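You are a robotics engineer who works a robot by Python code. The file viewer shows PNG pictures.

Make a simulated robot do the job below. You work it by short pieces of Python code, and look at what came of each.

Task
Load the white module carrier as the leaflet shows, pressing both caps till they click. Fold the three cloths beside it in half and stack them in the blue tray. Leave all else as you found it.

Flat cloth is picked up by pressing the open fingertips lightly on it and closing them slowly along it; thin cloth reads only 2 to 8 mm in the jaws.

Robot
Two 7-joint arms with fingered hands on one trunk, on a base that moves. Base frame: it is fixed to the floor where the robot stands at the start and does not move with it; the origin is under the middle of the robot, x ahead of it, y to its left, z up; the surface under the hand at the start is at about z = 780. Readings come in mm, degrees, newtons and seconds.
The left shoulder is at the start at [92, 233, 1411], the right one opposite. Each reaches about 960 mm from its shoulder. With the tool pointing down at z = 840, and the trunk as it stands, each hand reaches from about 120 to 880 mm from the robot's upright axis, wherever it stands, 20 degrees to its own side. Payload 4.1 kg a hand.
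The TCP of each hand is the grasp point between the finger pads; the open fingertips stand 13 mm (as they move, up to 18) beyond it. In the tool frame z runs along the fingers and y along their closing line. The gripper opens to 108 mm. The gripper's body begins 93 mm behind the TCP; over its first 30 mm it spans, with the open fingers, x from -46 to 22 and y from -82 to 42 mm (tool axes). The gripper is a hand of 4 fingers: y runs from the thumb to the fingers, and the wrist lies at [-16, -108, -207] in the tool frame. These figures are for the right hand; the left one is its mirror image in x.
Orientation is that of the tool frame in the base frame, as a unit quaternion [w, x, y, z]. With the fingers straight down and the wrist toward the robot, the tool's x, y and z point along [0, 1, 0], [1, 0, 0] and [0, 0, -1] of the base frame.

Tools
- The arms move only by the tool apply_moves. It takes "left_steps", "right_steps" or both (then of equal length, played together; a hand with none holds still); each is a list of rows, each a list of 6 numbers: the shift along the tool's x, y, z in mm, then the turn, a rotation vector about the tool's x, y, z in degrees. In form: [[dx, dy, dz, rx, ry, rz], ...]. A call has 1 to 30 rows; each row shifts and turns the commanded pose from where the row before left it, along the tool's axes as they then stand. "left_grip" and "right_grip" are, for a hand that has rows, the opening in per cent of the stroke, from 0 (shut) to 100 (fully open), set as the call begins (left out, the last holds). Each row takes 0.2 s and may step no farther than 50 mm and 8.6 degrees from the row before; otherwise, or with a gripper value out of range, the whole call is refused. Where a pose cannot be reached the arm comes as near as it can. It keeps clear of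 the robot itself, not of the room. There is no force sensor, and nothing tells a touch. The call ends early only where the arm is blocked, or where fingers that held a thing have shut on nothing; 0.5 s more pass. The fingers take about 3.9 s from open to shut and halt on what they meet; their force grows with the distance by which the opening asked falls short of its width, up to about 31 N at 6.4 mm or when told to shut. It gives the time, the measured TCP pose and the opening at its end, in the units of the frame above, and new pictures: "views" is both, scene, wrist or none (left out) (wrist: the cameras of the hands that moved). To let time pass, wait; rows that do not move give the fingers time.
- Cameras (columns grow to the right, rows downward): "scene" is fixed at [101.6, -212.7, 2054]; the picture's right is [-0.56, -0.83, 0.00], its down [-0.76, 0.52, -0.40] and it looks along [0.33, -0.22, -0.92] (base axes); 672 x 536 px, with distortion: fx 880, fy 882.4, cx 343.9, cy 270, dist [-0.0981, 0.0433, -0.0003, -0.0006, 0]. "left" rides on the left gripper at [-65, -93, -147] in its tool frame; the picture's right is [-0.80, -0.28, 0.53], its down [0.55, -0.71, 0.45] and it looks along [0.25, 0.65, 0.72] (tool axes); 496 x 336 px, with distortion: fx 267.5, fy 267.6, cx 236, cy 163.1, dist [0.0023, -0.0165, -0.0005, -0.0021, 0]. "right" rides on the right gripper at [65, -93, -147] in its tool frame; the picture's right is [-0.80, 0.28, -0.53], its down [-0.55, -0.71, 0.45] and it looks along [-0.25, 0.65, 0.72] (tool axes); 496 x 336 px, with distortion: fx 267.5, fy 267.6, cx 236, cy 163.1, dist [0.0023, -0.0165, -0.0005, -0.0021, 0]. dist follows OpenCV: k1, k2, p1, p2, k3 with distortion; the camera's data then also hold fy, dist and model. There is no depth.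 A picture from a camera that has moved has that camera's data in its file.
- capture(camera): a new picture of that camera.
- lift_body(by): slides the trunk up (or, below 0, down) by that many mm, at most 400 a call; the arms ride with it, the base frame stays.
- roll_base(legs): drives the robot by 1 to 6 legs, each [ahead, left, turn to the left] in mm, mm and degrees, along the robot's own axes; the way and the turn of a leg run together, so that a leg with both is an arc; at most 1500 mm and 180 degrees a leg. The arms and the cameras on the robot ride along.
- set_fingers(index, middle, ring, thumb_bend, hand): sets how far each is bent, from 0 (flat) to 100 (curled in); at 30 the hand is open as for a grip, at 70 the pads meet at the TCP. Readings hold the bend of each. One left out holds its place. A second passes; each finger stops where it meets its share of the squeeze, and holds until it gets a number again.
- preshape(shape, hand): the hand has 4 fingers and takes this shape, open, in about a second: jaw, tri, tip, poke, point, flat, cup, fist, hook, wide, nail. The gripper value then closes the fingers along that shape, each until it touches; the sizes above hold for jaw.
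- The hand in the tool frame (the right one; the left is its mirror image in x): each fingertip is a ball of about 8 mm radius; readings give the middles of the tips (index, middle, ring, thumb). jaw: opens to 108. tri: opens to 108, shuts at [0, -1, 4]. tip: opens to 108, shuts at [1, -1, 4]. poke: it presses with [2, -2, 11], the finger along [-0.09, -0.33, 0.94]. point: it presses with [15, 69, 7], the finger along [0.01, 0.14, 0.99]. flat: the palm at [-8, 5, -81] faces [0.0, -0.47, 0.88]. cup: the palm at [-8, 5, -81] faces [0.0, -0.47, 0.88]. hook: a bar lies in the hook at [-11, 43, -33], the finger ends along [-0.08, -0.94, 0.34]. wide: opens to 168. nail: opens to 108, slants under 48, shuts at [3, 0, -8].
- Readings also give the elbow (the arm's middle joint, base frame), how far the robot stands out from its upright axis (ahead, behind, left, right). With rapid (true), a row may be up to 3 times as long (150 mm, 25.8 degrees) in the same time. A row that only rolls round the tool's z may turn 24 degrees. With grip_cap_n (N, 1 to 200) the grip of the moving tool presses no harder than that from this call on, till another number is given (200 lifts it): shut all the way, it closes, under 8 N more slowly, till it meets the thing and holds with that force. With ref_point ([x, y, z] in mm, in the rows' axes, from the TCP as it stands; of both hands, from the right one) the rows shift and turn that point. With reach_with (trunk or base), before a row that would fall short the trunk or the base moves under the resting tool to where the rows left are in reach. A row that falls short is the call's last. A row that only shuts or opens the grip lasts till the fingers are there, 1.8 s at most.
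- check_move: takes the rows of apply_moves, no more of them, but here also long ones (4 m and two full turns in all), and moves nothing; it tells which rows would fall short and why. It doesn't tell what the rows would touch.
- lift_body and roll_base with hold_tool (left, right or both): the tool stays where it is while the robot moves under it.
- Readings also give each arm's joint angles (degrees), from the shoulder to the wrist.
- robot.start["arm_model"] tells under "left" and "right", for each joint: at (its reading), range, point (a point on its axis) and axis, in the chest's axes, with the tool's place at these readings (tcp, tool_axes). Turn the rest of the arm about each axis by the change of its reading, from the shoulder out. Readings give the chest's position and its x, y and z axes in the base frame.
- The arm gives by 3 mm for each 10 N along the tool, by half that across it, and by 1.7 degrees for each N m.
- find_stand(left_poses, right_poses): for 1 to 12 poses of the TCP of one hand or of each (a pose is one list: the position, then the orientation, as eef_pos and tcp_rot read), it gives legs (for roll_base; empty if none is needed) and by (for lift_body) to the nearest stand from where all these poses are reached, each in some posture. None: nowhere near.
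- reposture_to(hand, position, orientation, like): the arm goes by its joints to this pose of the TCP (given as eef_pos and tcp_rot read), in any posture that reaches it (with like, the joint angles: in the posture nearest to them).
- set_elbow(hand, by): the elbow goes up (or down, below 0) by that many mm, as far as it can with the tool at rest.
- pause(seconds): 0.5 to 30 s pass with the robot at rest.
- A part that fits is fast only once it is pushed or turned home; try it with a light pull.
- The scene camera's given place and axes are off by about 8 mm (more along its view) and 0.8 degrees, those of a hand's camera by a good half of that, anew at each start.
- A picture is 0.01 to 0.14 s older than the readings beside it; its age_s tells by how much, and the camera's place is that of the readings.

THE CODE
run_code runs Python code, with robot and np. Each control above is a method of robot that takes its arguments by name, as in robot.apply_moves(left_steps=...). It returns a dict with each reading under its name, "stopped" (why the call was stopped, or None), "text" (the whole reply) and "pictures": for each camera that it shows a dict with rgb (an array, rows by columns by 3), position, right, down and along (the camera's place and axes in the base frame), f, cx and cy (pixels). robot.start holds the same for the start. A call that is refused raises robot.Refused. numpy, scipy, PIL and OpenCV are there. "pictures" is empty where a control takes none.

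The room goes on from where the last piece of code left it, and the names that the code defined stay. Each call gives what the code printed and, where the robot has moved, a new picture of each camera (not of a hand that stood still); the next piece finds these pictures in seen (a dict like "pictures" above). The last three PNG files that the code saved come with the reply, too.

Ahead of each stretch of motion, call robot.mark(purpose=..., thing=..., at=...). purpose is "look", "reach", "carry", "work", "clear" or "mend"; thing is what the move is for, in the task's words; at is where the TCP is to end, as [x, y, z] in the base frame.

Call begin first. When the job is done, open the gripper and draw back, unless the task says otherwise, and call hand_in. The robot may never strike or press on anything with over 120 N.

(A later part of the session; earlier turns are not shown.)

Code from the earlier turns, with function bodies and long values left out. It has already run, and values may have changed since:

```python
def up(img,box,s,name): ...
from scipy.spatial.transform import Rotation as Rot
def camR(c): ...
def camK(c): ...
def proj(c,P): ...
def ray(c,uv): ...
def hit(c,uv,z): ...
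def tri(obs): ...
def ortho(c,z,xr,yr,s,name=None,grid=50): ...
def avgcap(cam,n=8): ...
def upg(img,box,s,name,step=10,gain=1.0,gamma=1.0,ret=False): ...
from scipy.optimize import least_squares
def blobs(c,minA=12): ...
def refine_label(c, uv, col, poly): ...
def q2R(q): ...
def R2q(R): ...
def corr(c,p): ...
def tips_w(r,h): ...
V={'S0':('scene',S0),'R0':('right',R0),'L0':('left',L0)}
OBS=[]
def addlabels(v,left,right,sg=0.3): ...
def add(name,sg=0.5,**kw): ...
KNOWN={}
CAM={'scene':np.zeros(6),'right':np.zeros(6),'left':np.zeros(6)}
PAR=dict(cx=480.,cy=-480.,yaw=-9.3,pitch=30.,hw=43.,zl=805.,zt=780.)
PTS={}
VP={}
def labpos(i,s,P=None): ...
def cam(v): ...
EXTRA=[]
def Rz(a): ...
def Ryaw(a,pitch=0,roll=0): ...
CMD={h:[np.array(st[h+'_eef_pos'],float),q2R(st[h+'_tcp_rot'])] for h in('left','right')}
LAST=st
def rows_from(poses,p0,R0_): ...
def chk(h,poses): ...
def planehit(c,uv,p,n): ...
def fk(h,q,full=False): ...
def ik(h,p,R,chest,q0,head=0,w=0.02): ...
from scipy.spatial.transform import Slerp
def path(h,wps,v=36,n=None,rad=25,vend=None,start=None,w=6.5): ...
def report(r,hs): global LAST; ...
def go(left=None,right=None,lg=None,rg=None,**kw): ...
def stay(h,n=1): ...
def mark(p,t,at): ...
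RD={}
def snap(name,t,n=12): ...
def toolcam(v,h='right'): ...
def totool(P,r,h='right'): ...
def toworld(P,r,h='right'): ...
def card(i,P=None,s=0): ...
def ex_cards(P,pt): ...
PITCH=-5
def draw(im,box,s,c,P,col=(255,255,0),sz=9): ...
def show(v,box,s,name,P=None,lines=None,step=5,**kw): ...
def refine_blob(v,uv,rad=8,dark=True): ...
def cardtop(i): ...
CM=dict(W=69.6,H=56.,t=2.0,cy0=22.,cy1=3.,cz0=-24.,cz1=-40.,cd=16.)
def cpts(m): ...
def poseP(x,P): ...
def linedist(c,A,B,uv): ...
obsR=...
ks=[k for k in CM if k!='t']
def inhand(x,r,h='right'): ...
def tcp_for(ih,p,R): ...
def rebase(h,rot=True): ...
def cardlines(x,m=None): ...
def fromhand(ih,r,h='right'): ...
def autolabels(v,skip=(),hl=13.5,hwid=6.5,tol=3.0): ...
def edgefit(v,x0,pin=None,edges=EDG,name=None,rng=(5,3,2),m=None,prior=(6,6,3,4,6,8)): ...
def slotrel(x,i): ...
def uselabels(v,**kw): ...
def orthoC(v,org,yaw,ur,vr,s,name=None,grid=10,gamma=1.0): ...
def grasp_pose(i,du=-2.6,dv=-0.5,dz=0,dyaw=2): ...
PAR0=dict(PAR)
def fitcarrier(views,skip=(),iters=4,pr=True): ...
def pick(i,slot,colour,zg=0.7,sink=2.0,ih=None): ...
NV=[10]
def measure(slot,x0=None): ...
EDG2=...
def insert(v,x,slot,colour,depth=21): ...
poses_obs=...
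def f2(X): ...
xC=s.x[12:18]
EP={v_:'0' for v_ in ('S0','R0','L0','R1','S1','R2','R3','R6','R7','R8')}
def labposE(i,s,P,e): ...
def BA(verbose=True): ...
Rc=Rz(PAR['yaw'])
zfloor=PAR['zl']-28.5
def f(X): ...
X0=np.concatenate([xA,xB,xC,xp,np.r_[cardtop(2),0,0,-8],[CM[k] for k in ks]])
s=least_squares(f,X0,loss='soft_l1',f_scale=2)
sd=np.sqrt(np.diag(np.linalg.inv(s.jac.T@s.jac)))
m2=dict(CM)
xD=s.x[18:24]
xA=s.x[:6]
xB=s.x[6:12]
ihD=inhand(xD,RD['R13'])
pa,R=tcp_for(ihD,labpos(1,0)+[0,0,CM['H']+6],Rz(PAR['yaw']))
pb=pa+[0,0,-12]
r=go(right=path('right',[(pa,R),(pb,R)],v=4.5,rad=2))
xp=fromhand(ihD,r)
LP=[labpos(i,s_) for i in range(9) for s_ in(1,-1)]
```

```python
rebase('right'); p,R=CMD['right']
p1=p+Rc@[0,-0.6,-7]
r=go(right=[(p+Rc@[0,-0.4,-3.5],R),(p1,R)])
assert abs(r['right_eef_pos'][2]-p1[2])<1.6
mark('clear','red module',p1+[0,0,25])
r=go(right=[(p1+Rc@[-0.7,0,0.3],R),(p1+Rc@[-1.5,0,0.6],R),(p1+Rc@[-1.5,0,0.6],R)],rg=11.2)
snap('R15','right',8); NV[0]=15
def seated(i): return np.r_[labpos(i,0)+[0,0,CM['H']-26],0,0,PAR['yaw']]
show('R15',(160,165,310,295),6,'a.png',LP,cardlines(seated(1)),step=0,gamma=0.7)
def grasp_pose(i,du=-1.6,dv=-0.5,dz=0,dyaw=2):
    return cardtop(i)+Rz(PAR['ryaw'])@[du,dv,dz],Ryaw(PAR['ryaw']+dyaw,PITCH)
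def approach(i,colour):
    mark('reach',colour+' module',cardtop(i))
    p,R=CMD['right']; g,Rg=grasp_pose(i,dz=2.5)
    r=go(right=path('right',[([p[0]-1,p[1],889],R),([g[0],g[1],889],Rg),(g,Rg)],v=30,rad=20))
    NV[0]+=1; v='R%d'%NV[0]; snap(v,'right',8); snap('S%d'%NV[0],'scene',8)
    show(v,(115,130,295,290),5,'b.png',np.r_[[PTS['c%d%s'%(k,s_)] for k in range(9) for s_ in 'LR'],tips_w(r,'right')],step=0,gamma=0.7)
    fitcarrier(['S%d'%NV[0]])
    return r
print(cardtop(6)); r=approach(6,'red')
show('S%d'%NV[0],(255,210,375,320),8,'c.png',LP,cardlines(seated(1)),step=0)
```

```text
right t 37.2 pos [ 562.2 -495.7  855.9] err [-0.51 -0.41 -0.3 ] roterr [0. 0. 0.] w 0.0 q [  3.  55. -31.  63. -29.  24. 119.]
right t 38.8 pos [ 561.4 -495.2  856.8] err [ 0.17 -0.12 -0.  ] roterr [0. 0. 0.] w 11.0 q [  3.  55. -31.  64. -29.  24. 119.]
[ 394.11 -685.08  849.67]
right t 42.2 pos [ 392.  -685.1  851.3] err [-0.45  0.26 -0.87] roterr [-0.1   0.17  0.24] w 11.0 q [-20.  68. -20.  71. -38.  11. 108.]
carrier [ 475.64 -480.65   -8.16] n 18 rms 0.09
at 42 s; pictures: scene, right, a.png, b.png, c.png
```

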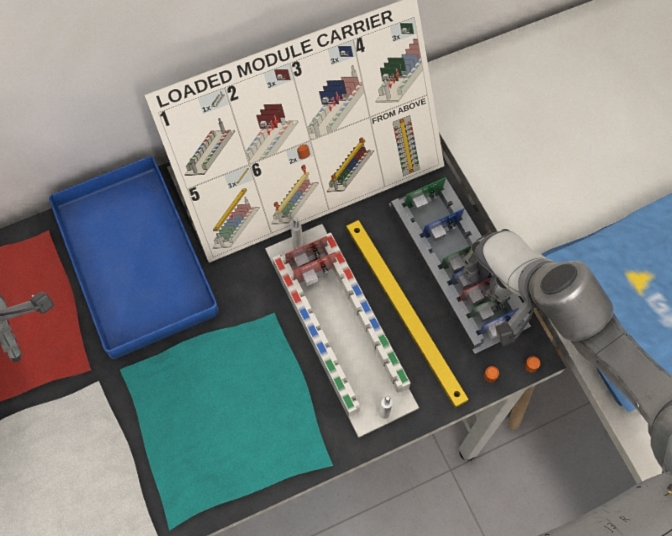

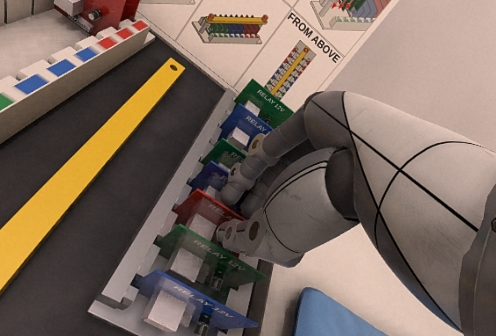

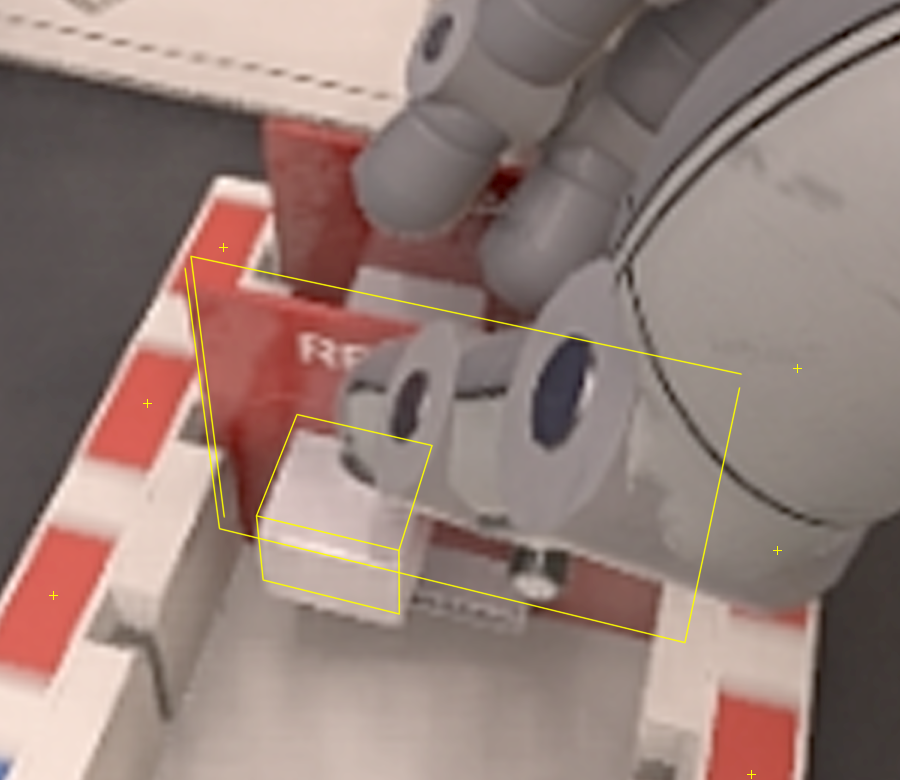

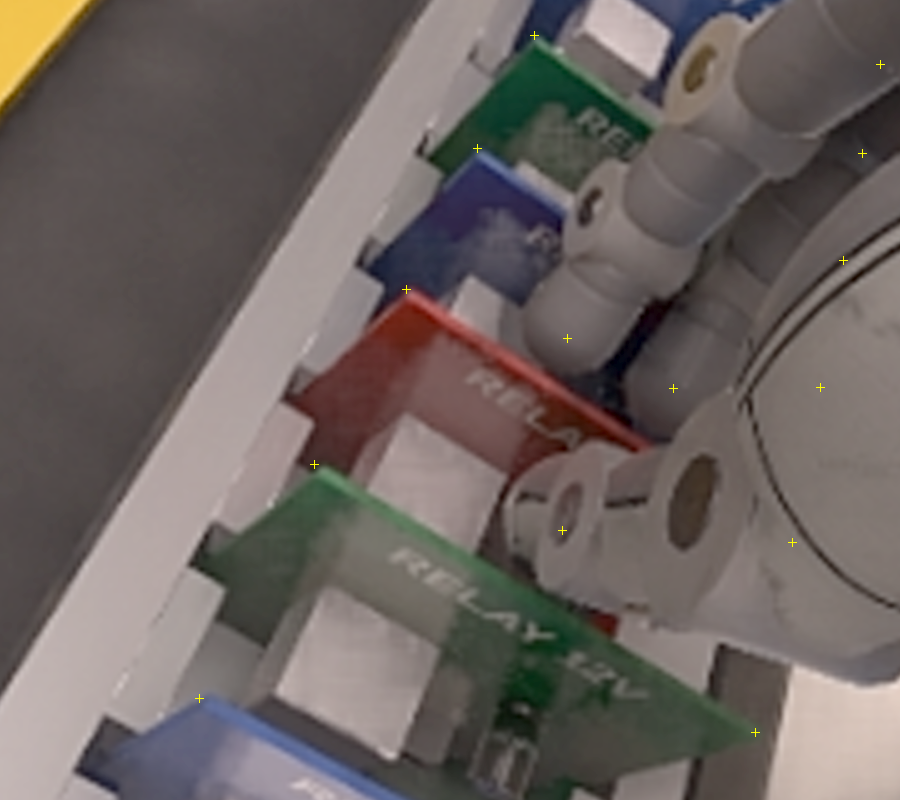

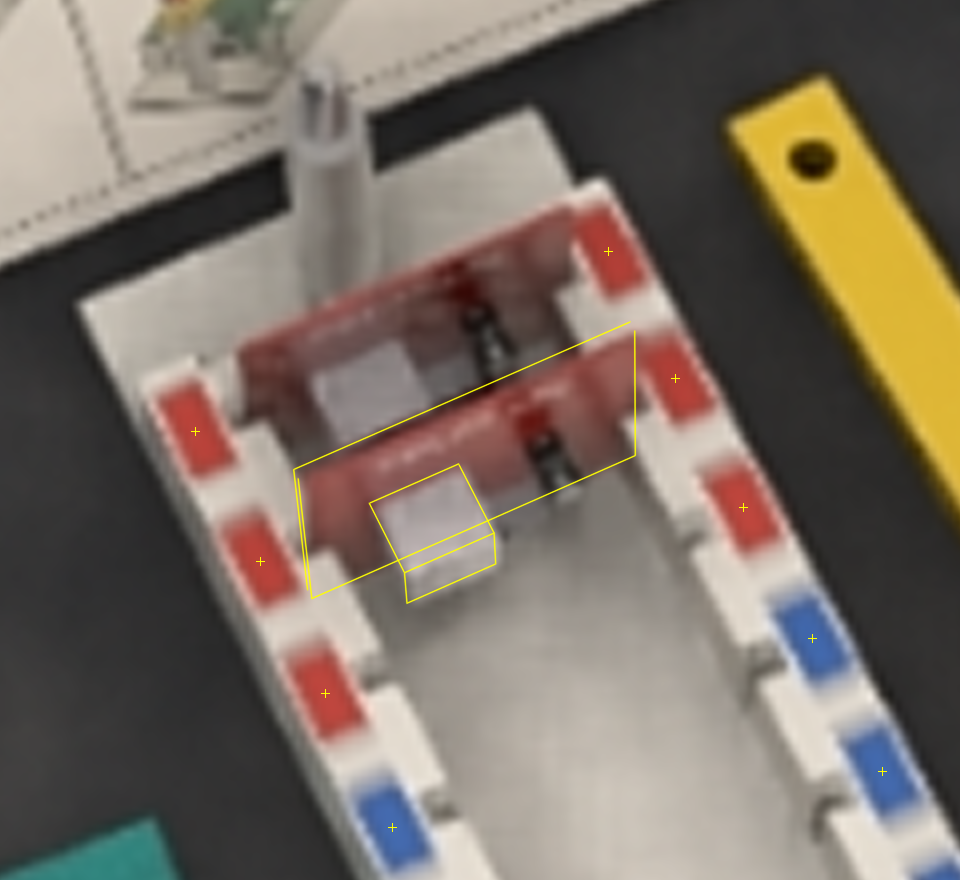

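```python
IH0=inhand(xB,RD['R11']); ia=inhand(xA,RD['R6'])
IH0=((IH0[0]+ia[0])/2*[0,1,1]+[0.5,0,0],Slerp([0,1],Rot.from_matrix([IH0[1],ia[1]]))(0.5).as_matrix())
HOV=13
def pick(i,slot,colour,zg=-0.8,sink=2.2,cap=15):
    rebase('right'); g,Rg=grasp_pose(i,dz=zg)
    go(right=[((CMD['right'][0]+g)/2,Rg),(g,Rg)])
    r=go(right=[(g+[0,0,-sink*0.3],Rg),(g+[0,0,-sink*0.7],Rg),(g+[0,0,-sink],Rg),(g+[0,0,-sink],Rg),(g+[0,0,-sink],Rg)],rg=0,grip_cap_n=cap)
    mark('carry',colour+' module',labpos(slot,0)+[0,0,32])
    p,R=tcp_for(IH0,labpos(slot,0)+[0,0,CM['H']+HOV],Rz(PAR['yaw']))
    top=920
    r=go(right=path('right',[([g[0],g[1],top],Rg),([p[0],p[1],top],R),(p,R)],v=30,rad=18))
    print(r['right_fingertips'])
    return r
def measure(slot,x0=None):
    NV[0]+=1; v='R%d'%NV[0]; snap(v,'right',16); r=RD[v]
    L=[o for o in autolabels(v) if o[7]]
    print('labels',[(o[0],o[1],float(o[2]),float(o[3])) for o in L])
    off=np.median([[o[2],o[3]] for o in L],0) if L else np.zeros(2)
    x=edgefit(v,fromhand(IH0,r) if x0 is None else x0,pin=(toworld([0,0,3.4],r),-1.3),rng=(6,4,2.5,2)); print(x,'\n',slotrel(x,slot),totool(x[:3],r))
    show(v,(135,150,285,285),7,'a.png',[labpos(i,s_) for i in range(9) for s_ in(1,-1)],cardlines(x),step=0,gamma=0.8)
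    return v,x,off
r=pick(6,2,'red')
v,x,off=measure(2)
```

```text
right t 42.9 pos [ 392.4 -684.8  849.1] err [-0.05  0.56  0.23] roterr [-0.1   0.17  0.24] w 11.0 q [-20.  67. -20.  71. -38.  11. 108.]
right t 44.6 pos [ 392.2 -685.4  847.1] err [-0.25 -0.04  0.43] roterr [-0.1   0.16  0.4 ] w 0.0 q [-20.  67. -20.  70. -38.  12. 107.]
right t 48.1 pos [ 532.9 -488.5  887.4] err [-0.29  1.04 -0.08] roterr [ 0.05 -0.   -0.15] w 0.0 q [ 30.  80. -84.  97. -15. -23. 114.]
[[9.1, 7.0, 4.5], [-10.2, 7.3, 4.2], [-27.2, -4.5, -70.6], [1.0, -6.3, 1.9]]
labels [(0, 1, 0.41, -0.16), (1, 1, 0.37, -0.18), (2, 1, 0.35, -0.24), (3, 1, 0.23, -0.26), (3, -1, 0.21, -0.5), (4, 1, 0.16, -0.28)]
code21:9: RuntimeWarning: invalid value encountered in divide
  a,b=proj(c,np.array([A,B])); d=(b-a)/np.linalg.norm(b-a); e=np.asarray(uv,float)-a; return e[...,0]*d[1]-e[...,1]*d[0]
edgefit n 31 inl 30 med 0.09
[ 535.53 -489.61  887.36    1.39    0.45   -5.21] 
 [[ -1.83  35.85  12.89]
 [  1.75 -33.85  11.22]
 [  0.56  -0.37  70.64]] [-0.94  2.68  0.2 ]
at 48 s; pictures: scene, right, a.png
```

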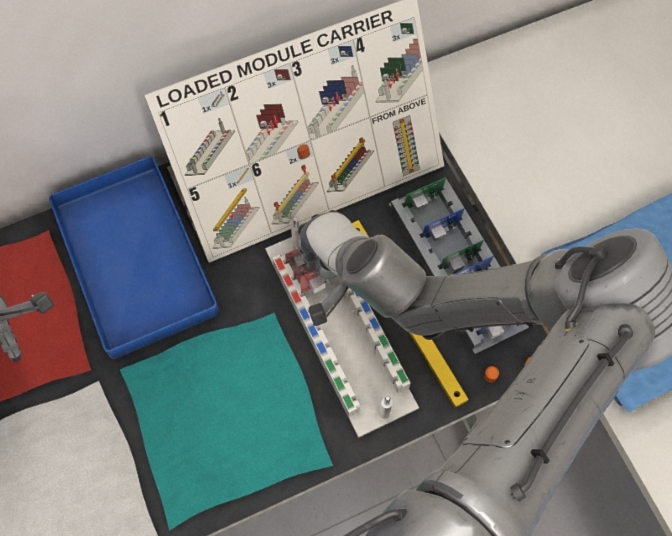

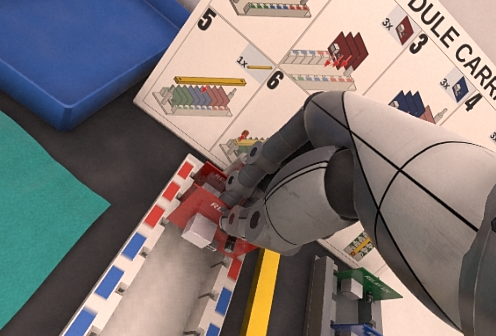

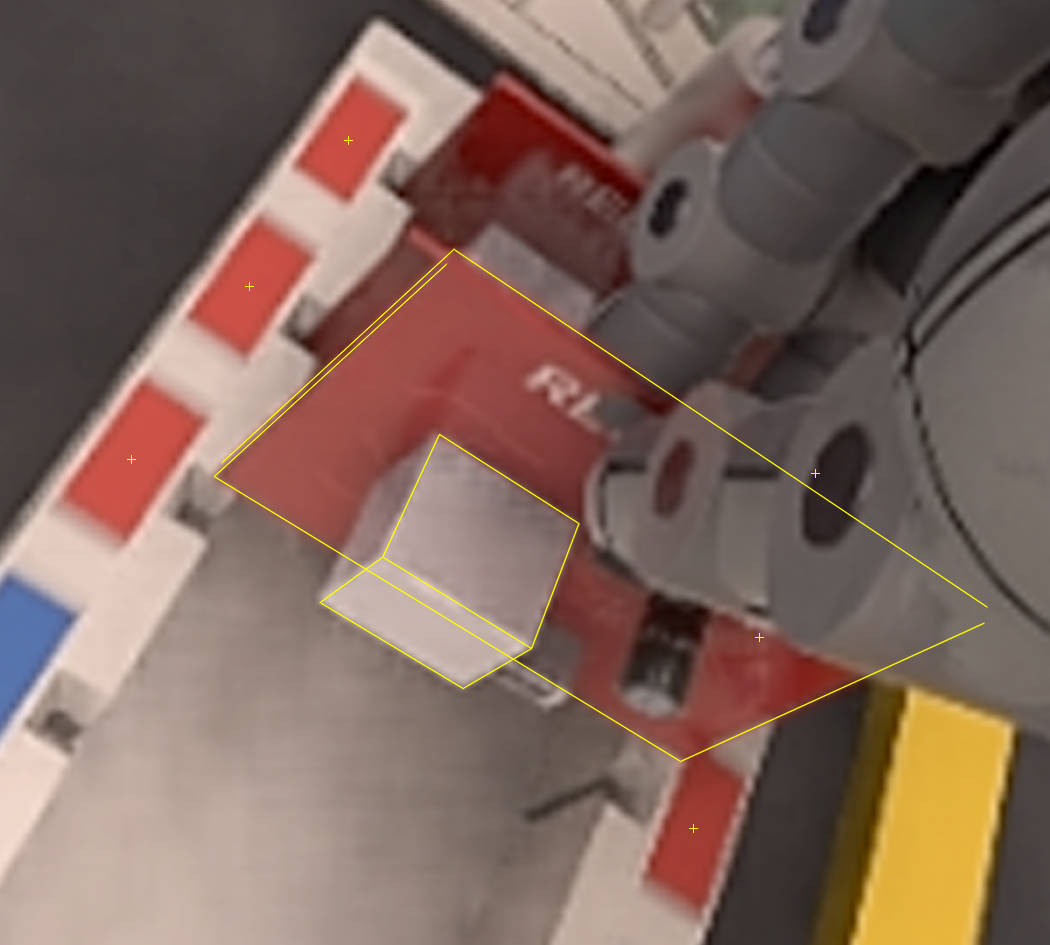

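```python
def insert(v,x,off,slot,colour,depth=23):
    Rc=Rz(PAR['yaw']); ih=inhand(x,RD[v]); rebase('right')
    mark('work',colour+' module',labpos(slot,0)+[0,0,CM['H']-depth])
    pa,R=tcp_for(ih,labpos(slot,0)+Rc@[off[0],off[1],CM['H']+6.5],Rc); pb=pa+[0,0,-12.5]
    r=go(right=[((CMD['right'][0]+pa)/2+np.r_[(pa-CMD['right'][0])[:2]*0.25,0],R),(pa,R),(pa+[0,0,-4],R),(pa+[0,0,-8],R),(pa+[0,0,-11],R),(pb,R)])
    NV[0]+=1; v2='R%d'%NV[0]; snap(v2,'right',10)
    xp=fromhand(ih,r); x2=edgefit(v2,xp,edges=EDG2,prior=(1,1,1,2,2,2)); print('pred',slotrel(xp,slot).ravel(),'\nseen',slotrel(x2,slot).ravel())
    show(v2,(135,150,285,285),6,'b.png',[labpos(i,s_) for i in range(9) for s_ in(1,-1)],cardlines(xp),step=0,gamma=0.8)
    d=np.abs(slotrel(x2,slot)-slotrel(xp,slot))
    ok=abs(r['right_eef_pos'][2]-CMD['right'][0][2])<1.2 and d[:2,2].max()<1.8 and d.max()<2.6 and not r['stopped']
    print('ok',ok)
    if not ok: return False
    return finish(slot,colour,depth)
def finish(slot,colour,depth=23):
    Rc=Rz(PAR['yaw']); p,R=CMD['right']; e=np.array(LAST['right_eef_pos'])-p; e[2]=0
    p1=p-e*0.5+[0,0,6-depth]
    r=go(right=path('right',[(p1,R)],n=4))
    if abs(r['right_eef_pos'][2]-p1[2])>1.8 or r['stopped']: print('blocked?'); return False
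    mark('clear',colour+' module',p1+[0,0,25])
    r=go(right=[(p1+Rc@[-0.8,0,0.3],R),(p1+Rc@[-1.6,0,0.6],R),(p1+Rc@[-1.6,0,0.6],R)],rg=11.2)
    return True
def viewcarrier(name='c.png'):
    show('S%d'%NV[0],(255,205,430,445),4.5,name,[labpos(i,s_) for i in range(9) for s_ in(1,-1)],None,step=0)
if insert(v,x,off,2,'red'):
    r=approach(2,'blue'); viewcarrier()
```

```text
right t 49.8 pos [ 532.5 -488.7  869.6] err [-0.21 -0.49  0.28] roterr [-0.01 -0.21  0.17] w 0.0 q [ 30.  77. -85.  96. -14. -28. 115.]
edgefit n 19 inl 19 med 0.07
pred [  0.28  33.93  -5.84   0.05 -35.88  -5.59   0.15  -0.77  52.89] 
seen [  0.52  34.26  -5.75  -0.51 -35.54  -5.93  -0.13  -0.79  52.77]
ok True
right t 51.1 pos [ 532.8 -488.5  853. ] err [-0.02 -0.53  0.68] roterr [-0.01 -0.22  0.34] w 0.0 q [ 28.  75. -83.  93. -16. -28. 115.]
right t 52.8 pos [ 531.1 -488.4  852.9] err [-0.13 -0.66 -0.02] roterr [-0.01 -0.21  0.17] w 12.7 q [ 28.  75. -83.  93. -16. -28. 115.]
right t 55.8 pos [ 510.8 -702.8  852.3] err [-0.59 -1.04  0.13] roterr [-0.1   0.18  0.08] w 12.7 q [  6.  69. -45.  56. -23.  13. 103.]
carrier [ 475.64 -480.64   -8.15] n 18 rms 0.08
at 56 s; pictures: scene, right, b.png, c.png
```

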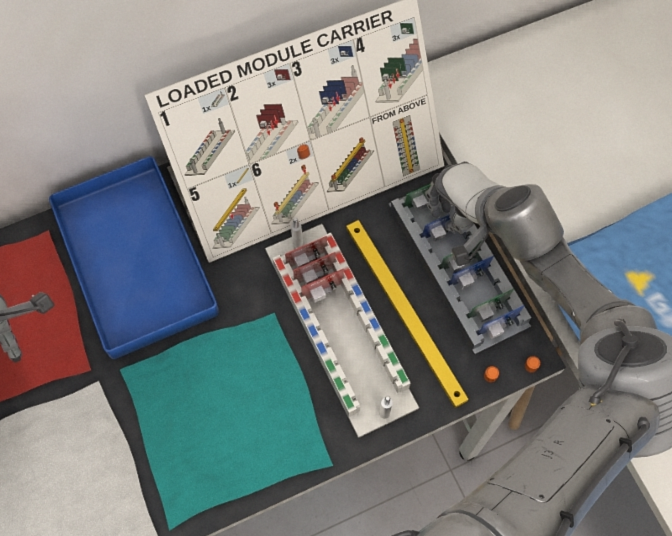

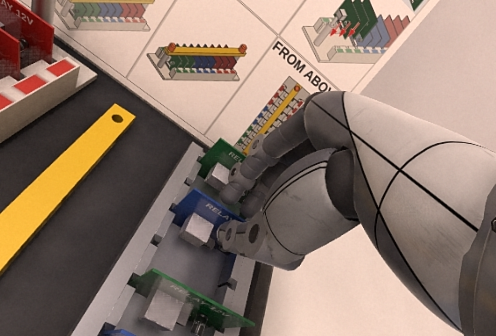

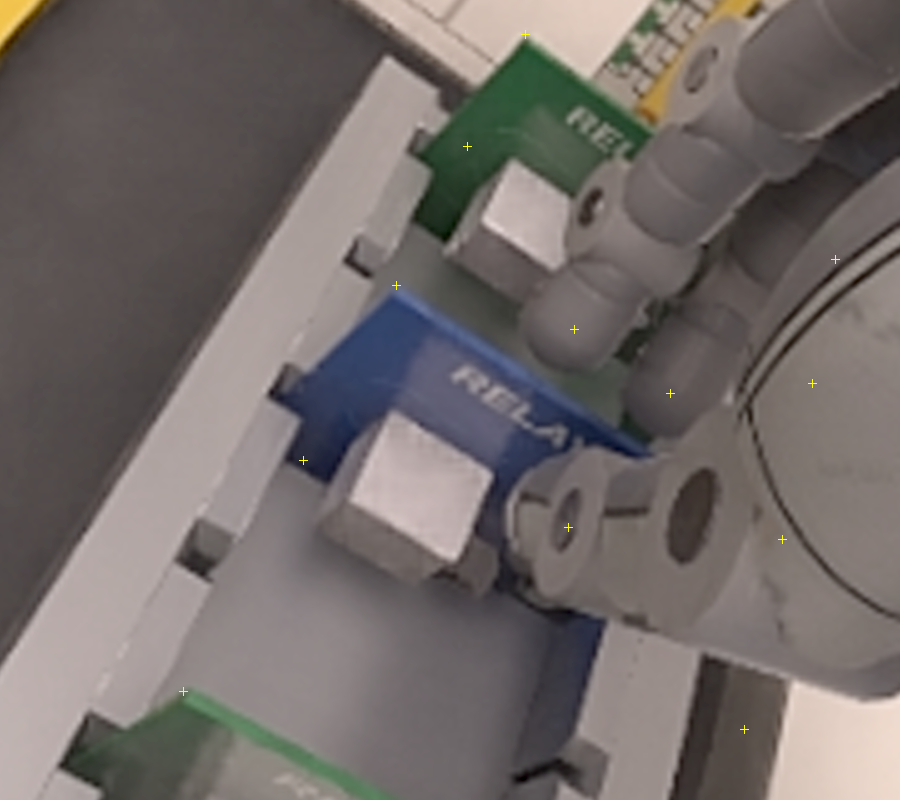

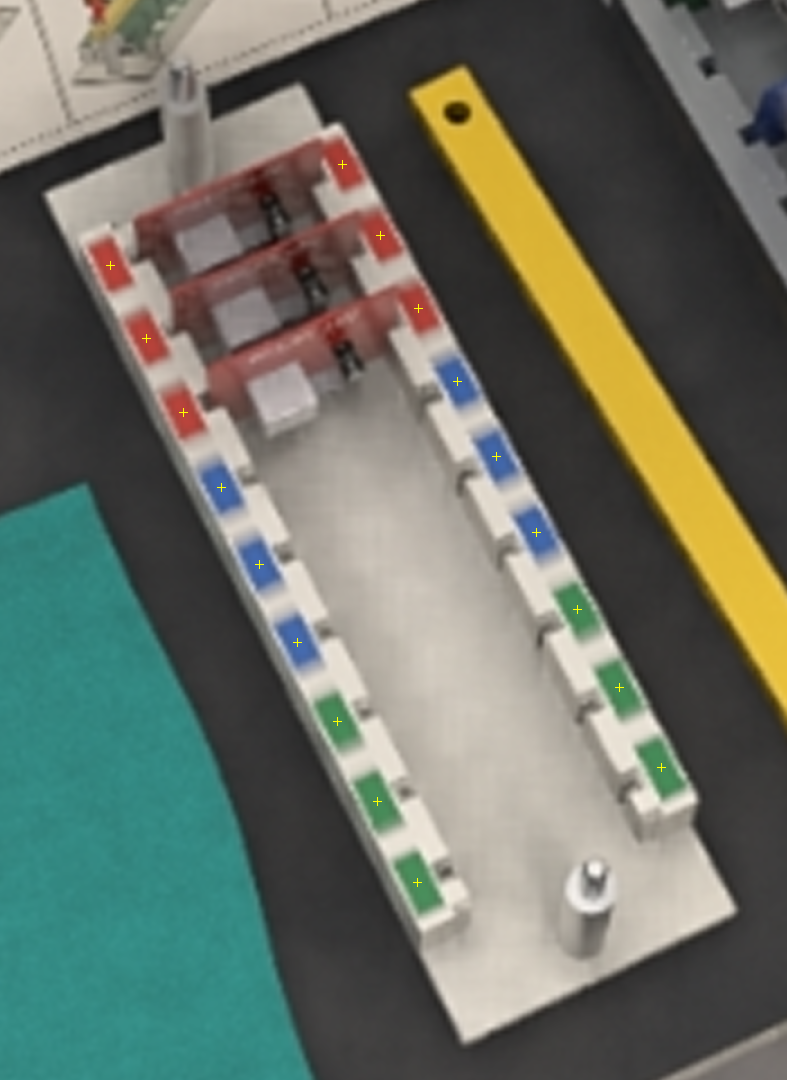

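```python
IH0=(np.array([0.0,2.0,-0.5]),Slerp([0,1],Rot.from_matrix([IH0[1],inhand(x,RD[v])[1]]))(0.5).as_matrix())
r=pick(2,3,'blue',zg=-2.0,sink=1.5)
v,x,off=measure(3)
```

```text
right t 56.5 pos [ 511.7 -701.6  847.8] err [0.31 0.16 0.13] roterr [ 0.19 -0.33  0.06] w 12.7 q [  7.  68. -46.  55. -23.  13. 103.]
right t 58.4 pos [ 512.1 -701.9  846.8] err [ 0.71 -0.14  0.63] roterr [ 0.12 -0.25  0.22] w 0.0 q [  7.  68. -46.  55. -23.  13. 103.]
right t 61.7 pos [ 503.8 -483.7  887.5] err [ 0.43  1.02 -0.19] roterr [ 0.06 -0.24  0.18] w 0.0 q [ 29.  82. -87. 101. -19. -28. 119.]
[[10.3, 5.0, 4.7], [-8.5, 4.7, 4.8], [-27.2, -4.4, -70.7], [0.9, -7.3, 2.8]]
labels [(2, 1, 0.57, -0.08), (3, 1, 0.52, -0.11), (3, -1, 1.27, -0.08), (4, 1, 0.39, -0.17), (4, -1, 0.4, -0.37), (5, 1, 0.21, -0.2)]
edgefit n 31 inl 30 med 0.1
[ 505.43 -483.71  888.14   -0.6     0.69   -5.9 ] 
 [[ -2.1   35.39  12.44]
 [  0.66 -34.36  13.21]
 [ -0.07   1.19  71.42]] [ 0.14  1.66 -0.53]
at 62 s; pictures: scene, right, a.png
```

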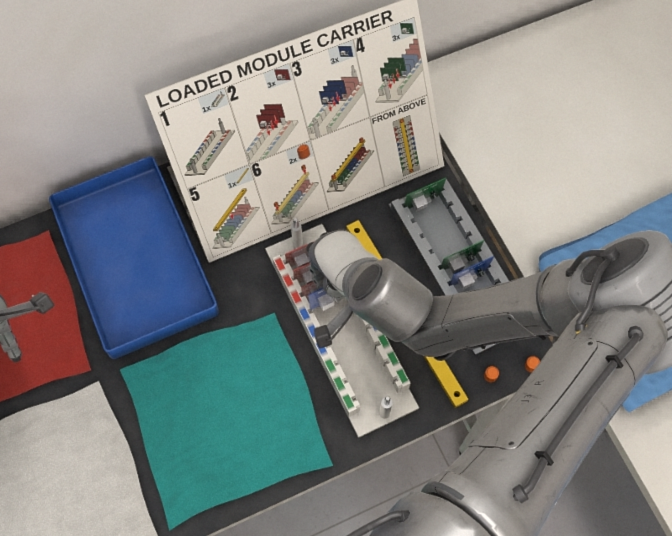

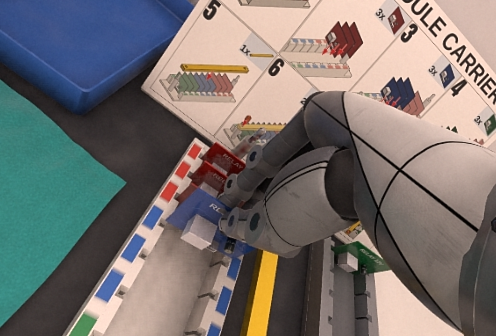

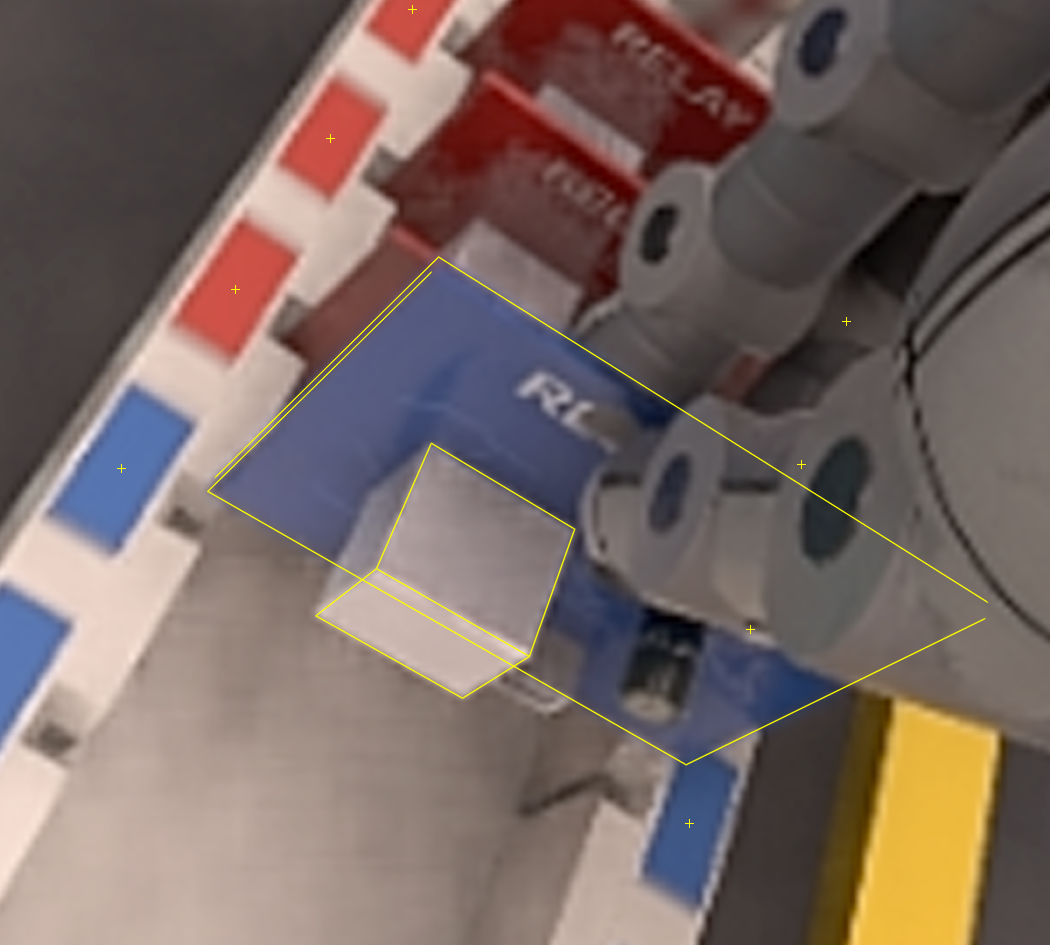

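```python
IH0=(np.array([0.0,2.0,-0.5]),Slerp([0,1],Rot.from_matrix([IH0[1],inhand(x,RD[v])[1]]))(0.6).as_matrix())
if insert(v,x,off,3,'blue'):
    r=approach(5,'blue'); viewcarrier()
```

```text
right t 63.4 pos [ 503.6 -485.6  868.4] err [-0.55 -0.58 -0.26] roterr [0.22 0.12 0.  ] w 0.0 q [ 26.  79. -84.  98. -20. -29. 121.]
edgefit n 19 inl 18 med 0.1
pred [ -0.23  34.23  -6.19  -0.22 -35.57  -6.34   0.    -0.79  52.34] 
seen [ -0.64  34.61  -5.98   0.13 -35.2   -6.49   0.2   -0.72  52.37]
ok True
right t 64.7 pos [ 503.9 -484.3  851.4] err [-0.52  0.43 -0.26] roterr [ 0.21 -0.04 -0.  ] w 0.0 q [ 25.  77. -83.  96. -22. -28. 122.]
right t 66.3 pos [ 502.7 -484.2  851.2] err [-0.14  0.3  -1.06] roterr [ 0.21 -0.04 -0.  ] w 13.1 q [ 25.  77. -83.  96. -22. -28. 122.]
right t 69.4 pos [ 421.8 -689.5  851. ] err [-0.43 -0.15 -1.17] roterr [0.06 0.16 0.24] w 13.1 q [-14.  66. -20.  66. -48.  15. 116.]
carrier [ 475.66 -480.64   -8.15] n 18 rms 0.07
at 69 s; pictures: scene, right, b.png, c.png
```

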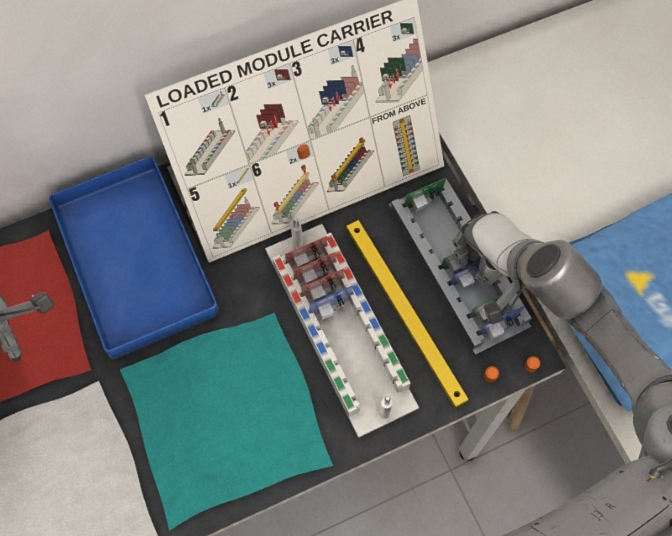

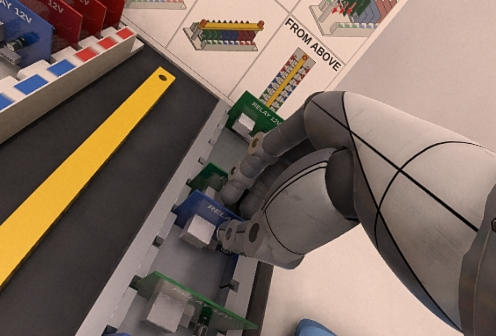

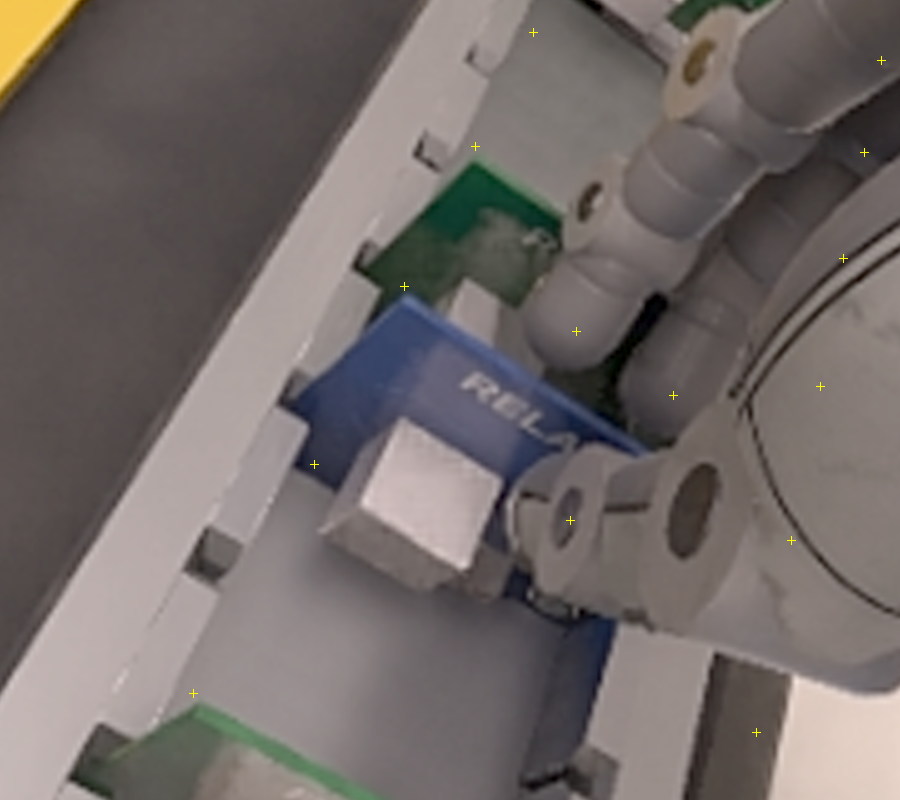

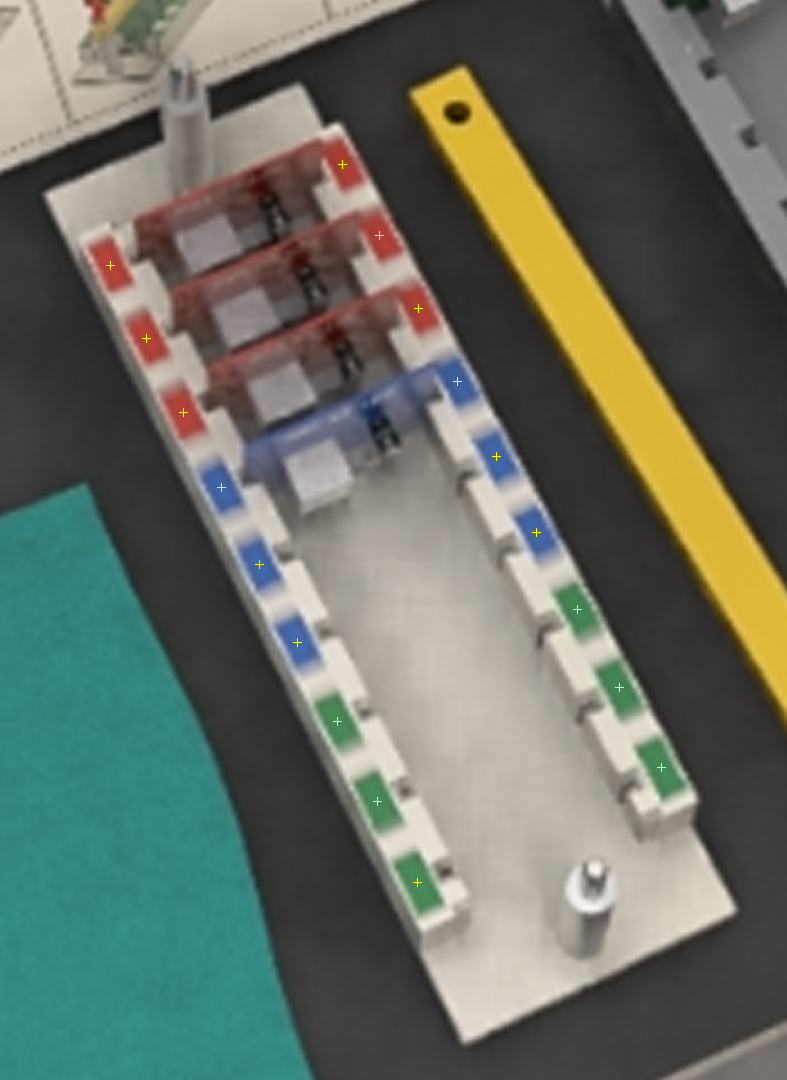

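```python
def grasp_pose(i,du=-2.2,dv=-0.5,dz=0,dyaw=1):
    return cardtop(i)+Rz(PAR['ryaw'])@[du,dv,dz],Ryaw(PAR['ryaw']+dyaw,PITCH)
r=pick(5,4,'blue',zg=-1.0,sink=2.4)
v,x,off=measure(4)
```

```text
right t 70.1 pos [ 421.8 -689.5  849.1] err [ 0.16 -0.23  0.43] roterr [-0.06 -0.33 -0.37] w 13.1 q [-14.  66. -21.  66. -48.  14. 116.]
right t 72.0 pos [ 422.1 -689.9  847.1] err [ 0.46 -0.63  0.83] roterr [-0.22 -0.32 -0.37] w 0.2 q [-14.  66. -20.  66. -48.  14. 116.]
right t 75.3 pos [ 472.6 -480.3  887.9] err [-1.11  0.11  0.22] roterr [-0.13 -0.13 -0.4 ] w 0.0 q [ 22.  84. -82. 105. -23. -31. 121.]
[[9.1, 6.2, 3.9], [-9.6, 5.4, 4.1], [-27.3, -3.8, -70.7], [1.4, -6.6, 2.5]]
labels [(2, 1, 0.45, -0.19), (3, 1, 0.46, -0.23), (4, 1, 0.38, -0.25), (4, -1, 0.95, -0.34), (5, 1, 0.17, -0.3), (5, -1, 0.23, -0.52), (6, 1, 0.13, -0.32)]
edgefit n 31 inl 30 med 0.14
[ 474.17 -480.86  887.74    1.66   -0.46   -9.02] 
 [[ -0.55  36.18  13.48]
 [ -1.61 -33.59  11.41]
 [ -1.44  -0.43  71.03]] [-0.39  1.61  0.28]
at 75 s; pictures: scene, right, a.png
```

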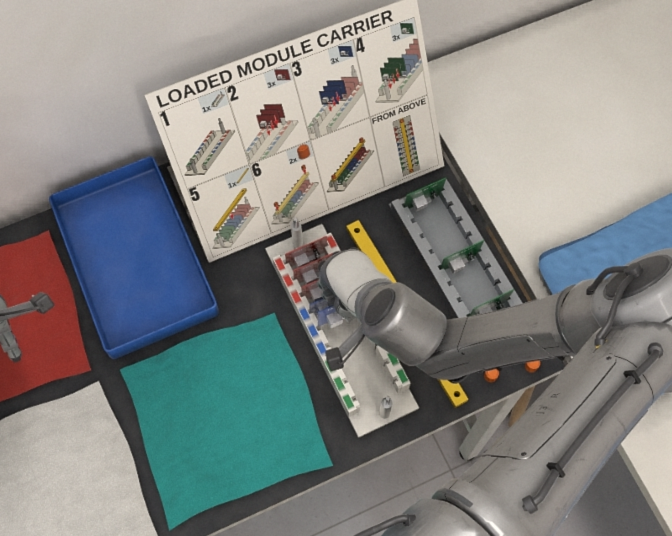

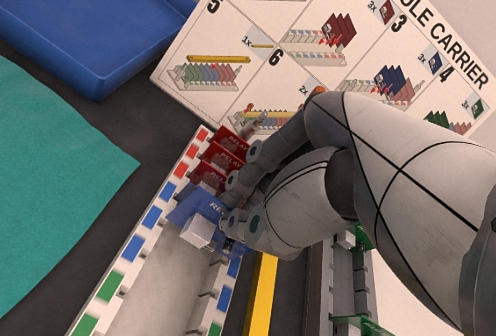

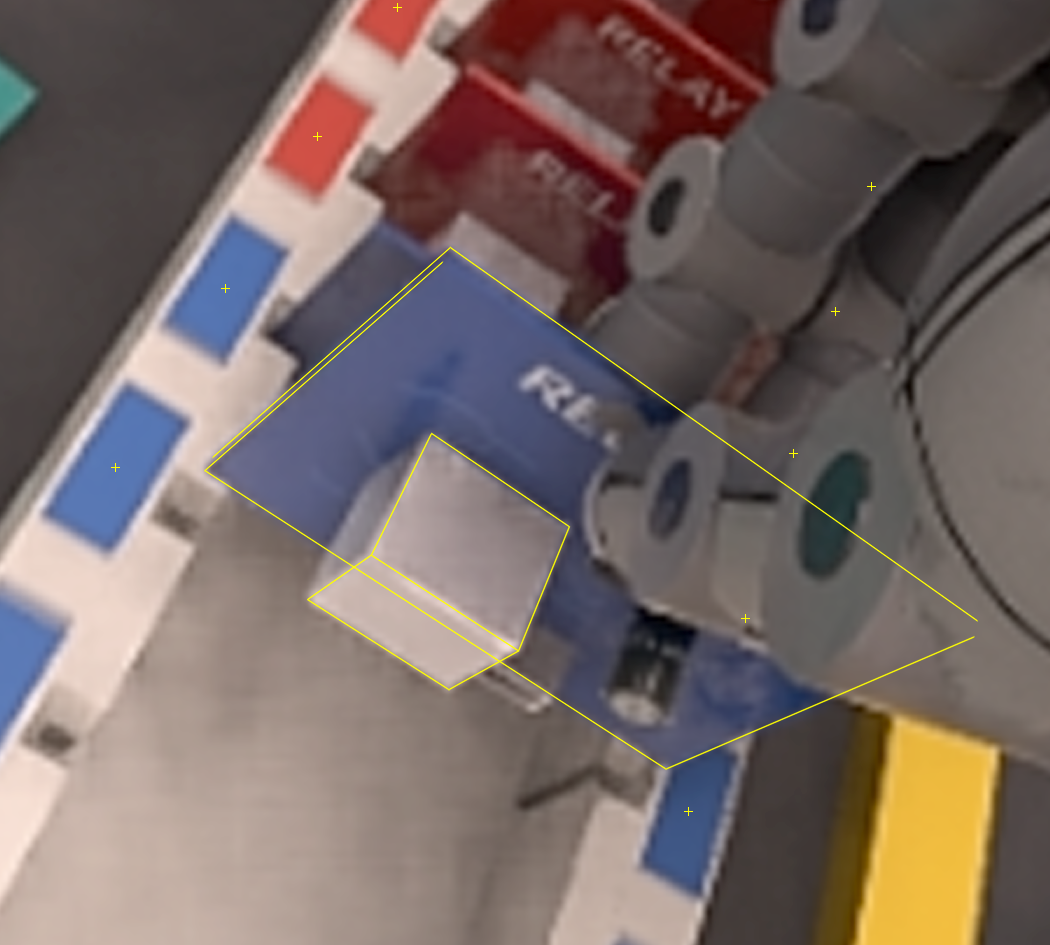

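```python
if insert(v,x,off,4,'blue'):
    r=approach(8,'blue'); viewcarrier()
```

```text
right t 77.0 pos [ 474.4 -480.3  869.4] err [-0.01  0.15 -0.08] roterr [ 0.16 -0.01 -0.04] w 0.2 q [ 24.  81. -84. 102. -23. -32. 120.]
edgefit n 19 inl 18 med 0.09
pred [  0.16  34.73  -6.1    0.2  -35.08  -6.07   0.35  -0.16  52.52] 
seen [ -0.11  35.08  -5.8   -0.01 -34.73  -5.82   0.34   0.16  52.79]
ok True
right t 78.3 pos [ 474.2 -480.5  852. ] err [-0.21  0.02 -0.48] roterr [ 0.16 -0.01 -0.04] w 0.2 q [ 22.  79. -83.  99. -25. -31. 120.]
right t 80.1 pos [ 473.3 -480.4  852.8] err [ 0.47 -0.11 -0.28] roterr [ 0.16 -0.01 -0.04] w 11.4 q [ 22.  79. -83. 100. -25. -31. 120.]
right t 83.5 pos [ 332.4 -676.7  852.1] err [ 0.06  0.46 -0.07] roterr [-0.11  0.06 -0.03] w 11.4 q [-31.  57.   2.  74. -67.  21. 122.]
carrier [ 475.68 -480.63   -8.14] n 18 rms 0.07
at 84 s; pictures: scene, right, b.png, c.png
```

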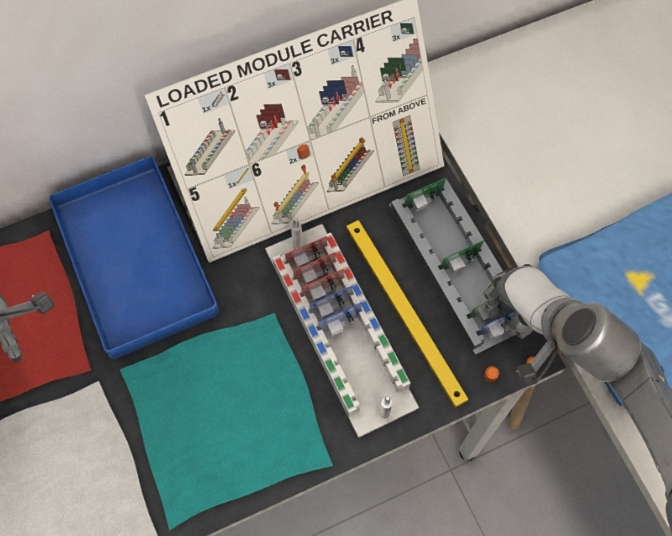

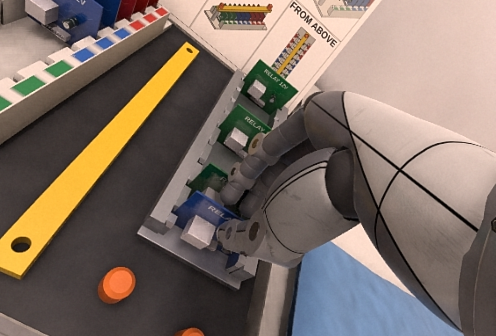

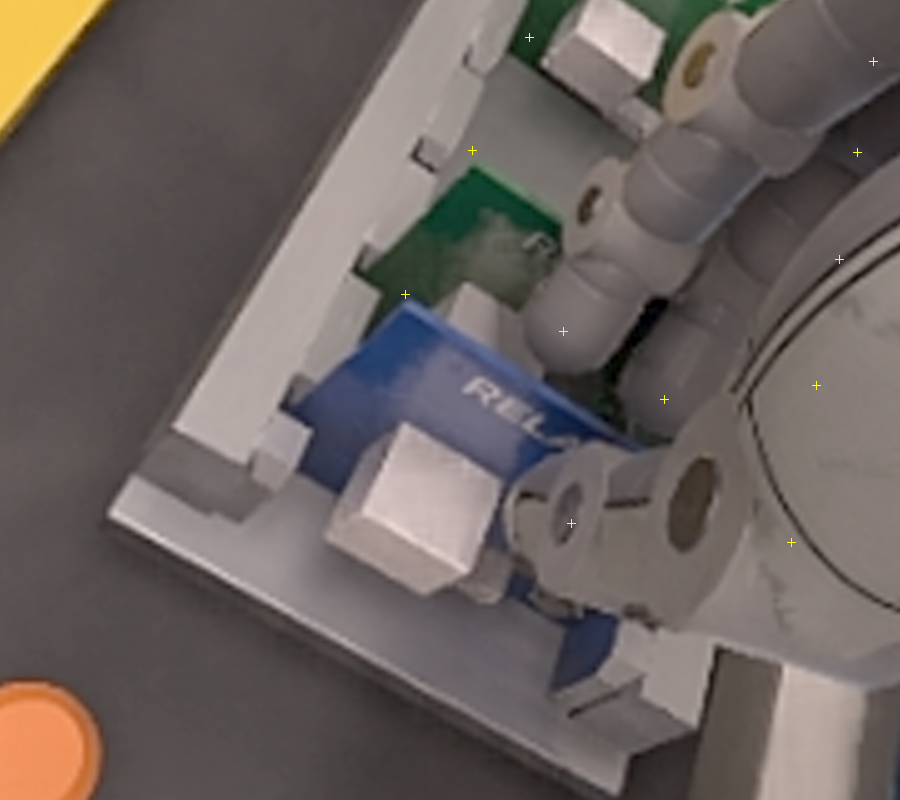

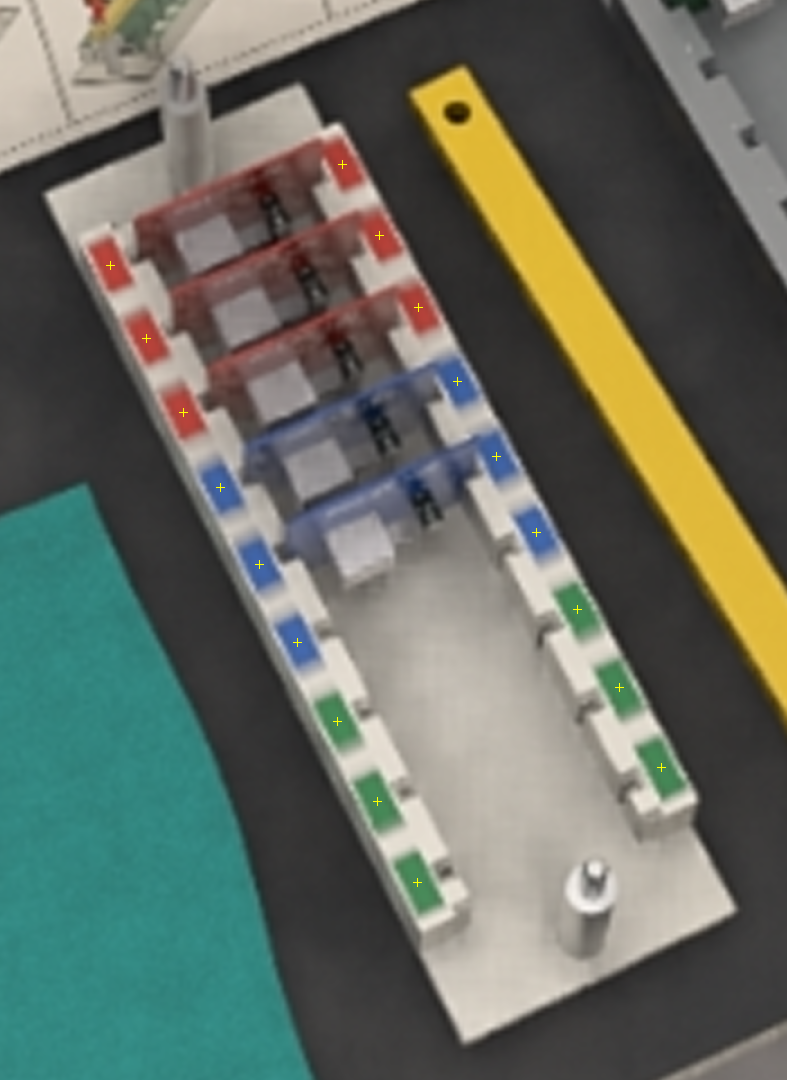

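```python
vcap='R%d'%NV[0]; snap(vcap,'right',24); print(vcap)
r=pick(8,5,'blue',zg=-1.0,sink=2.4)
v,x,off=measure(5)
```

```text
R25
right t 84.3 pos [ 331.9 -676.9  848.7] err [-0.44  0.26  0.03] roterr [-0.11  0.06 -0.03] w 11.4 q [-30.  57.   2.  73. -67.  21. 122.]
right t 86.2 pos [ 332.2 -677.2  847. ] err [-0.14 -0.04  0.73] roterr [-0.11  0.07 -0.19] w 0.6 q [-30.  56.   2.  73. -67.  21. 121.]
right t 89.7 pos [ 443.7 -476.5  887.1] err [-0.34 -0.35 -0.58] roterr [ 0.03 -0.17  0.25] w 0.4 q [ 10.  83. -70. 108. -22. -33. 115.]
[[10.2, 6.5, 4.9], [-10.9, 6.1, 2.8], [-26.5, -3.3, -70.6], [0.8, -6.1, 2.0]]
labels [(3, 1, 0.73, -0.27), (4, 1, 0.73, -0.32), (5, 1, 0.49, -0.34), (5, -1, 1.01, -0.48), (6, 1, 0.37, -0.38), (6, -1, 0.43, -0.66), (7, 1, 0.38, -0.4)]
edgefit n 30 inl 28 med 0.15
[ 445.3  -477.18  888.54    1.42   -0.84   -8.98] 
 [[  0.71  35.5   14.15]
 [ -0.31 -34.28  12.35]
 [ -0.56  -0.89  71.83]] [-0.49  1.77 -1.32]
at 90 s; pictures: scene, right, a.png
```

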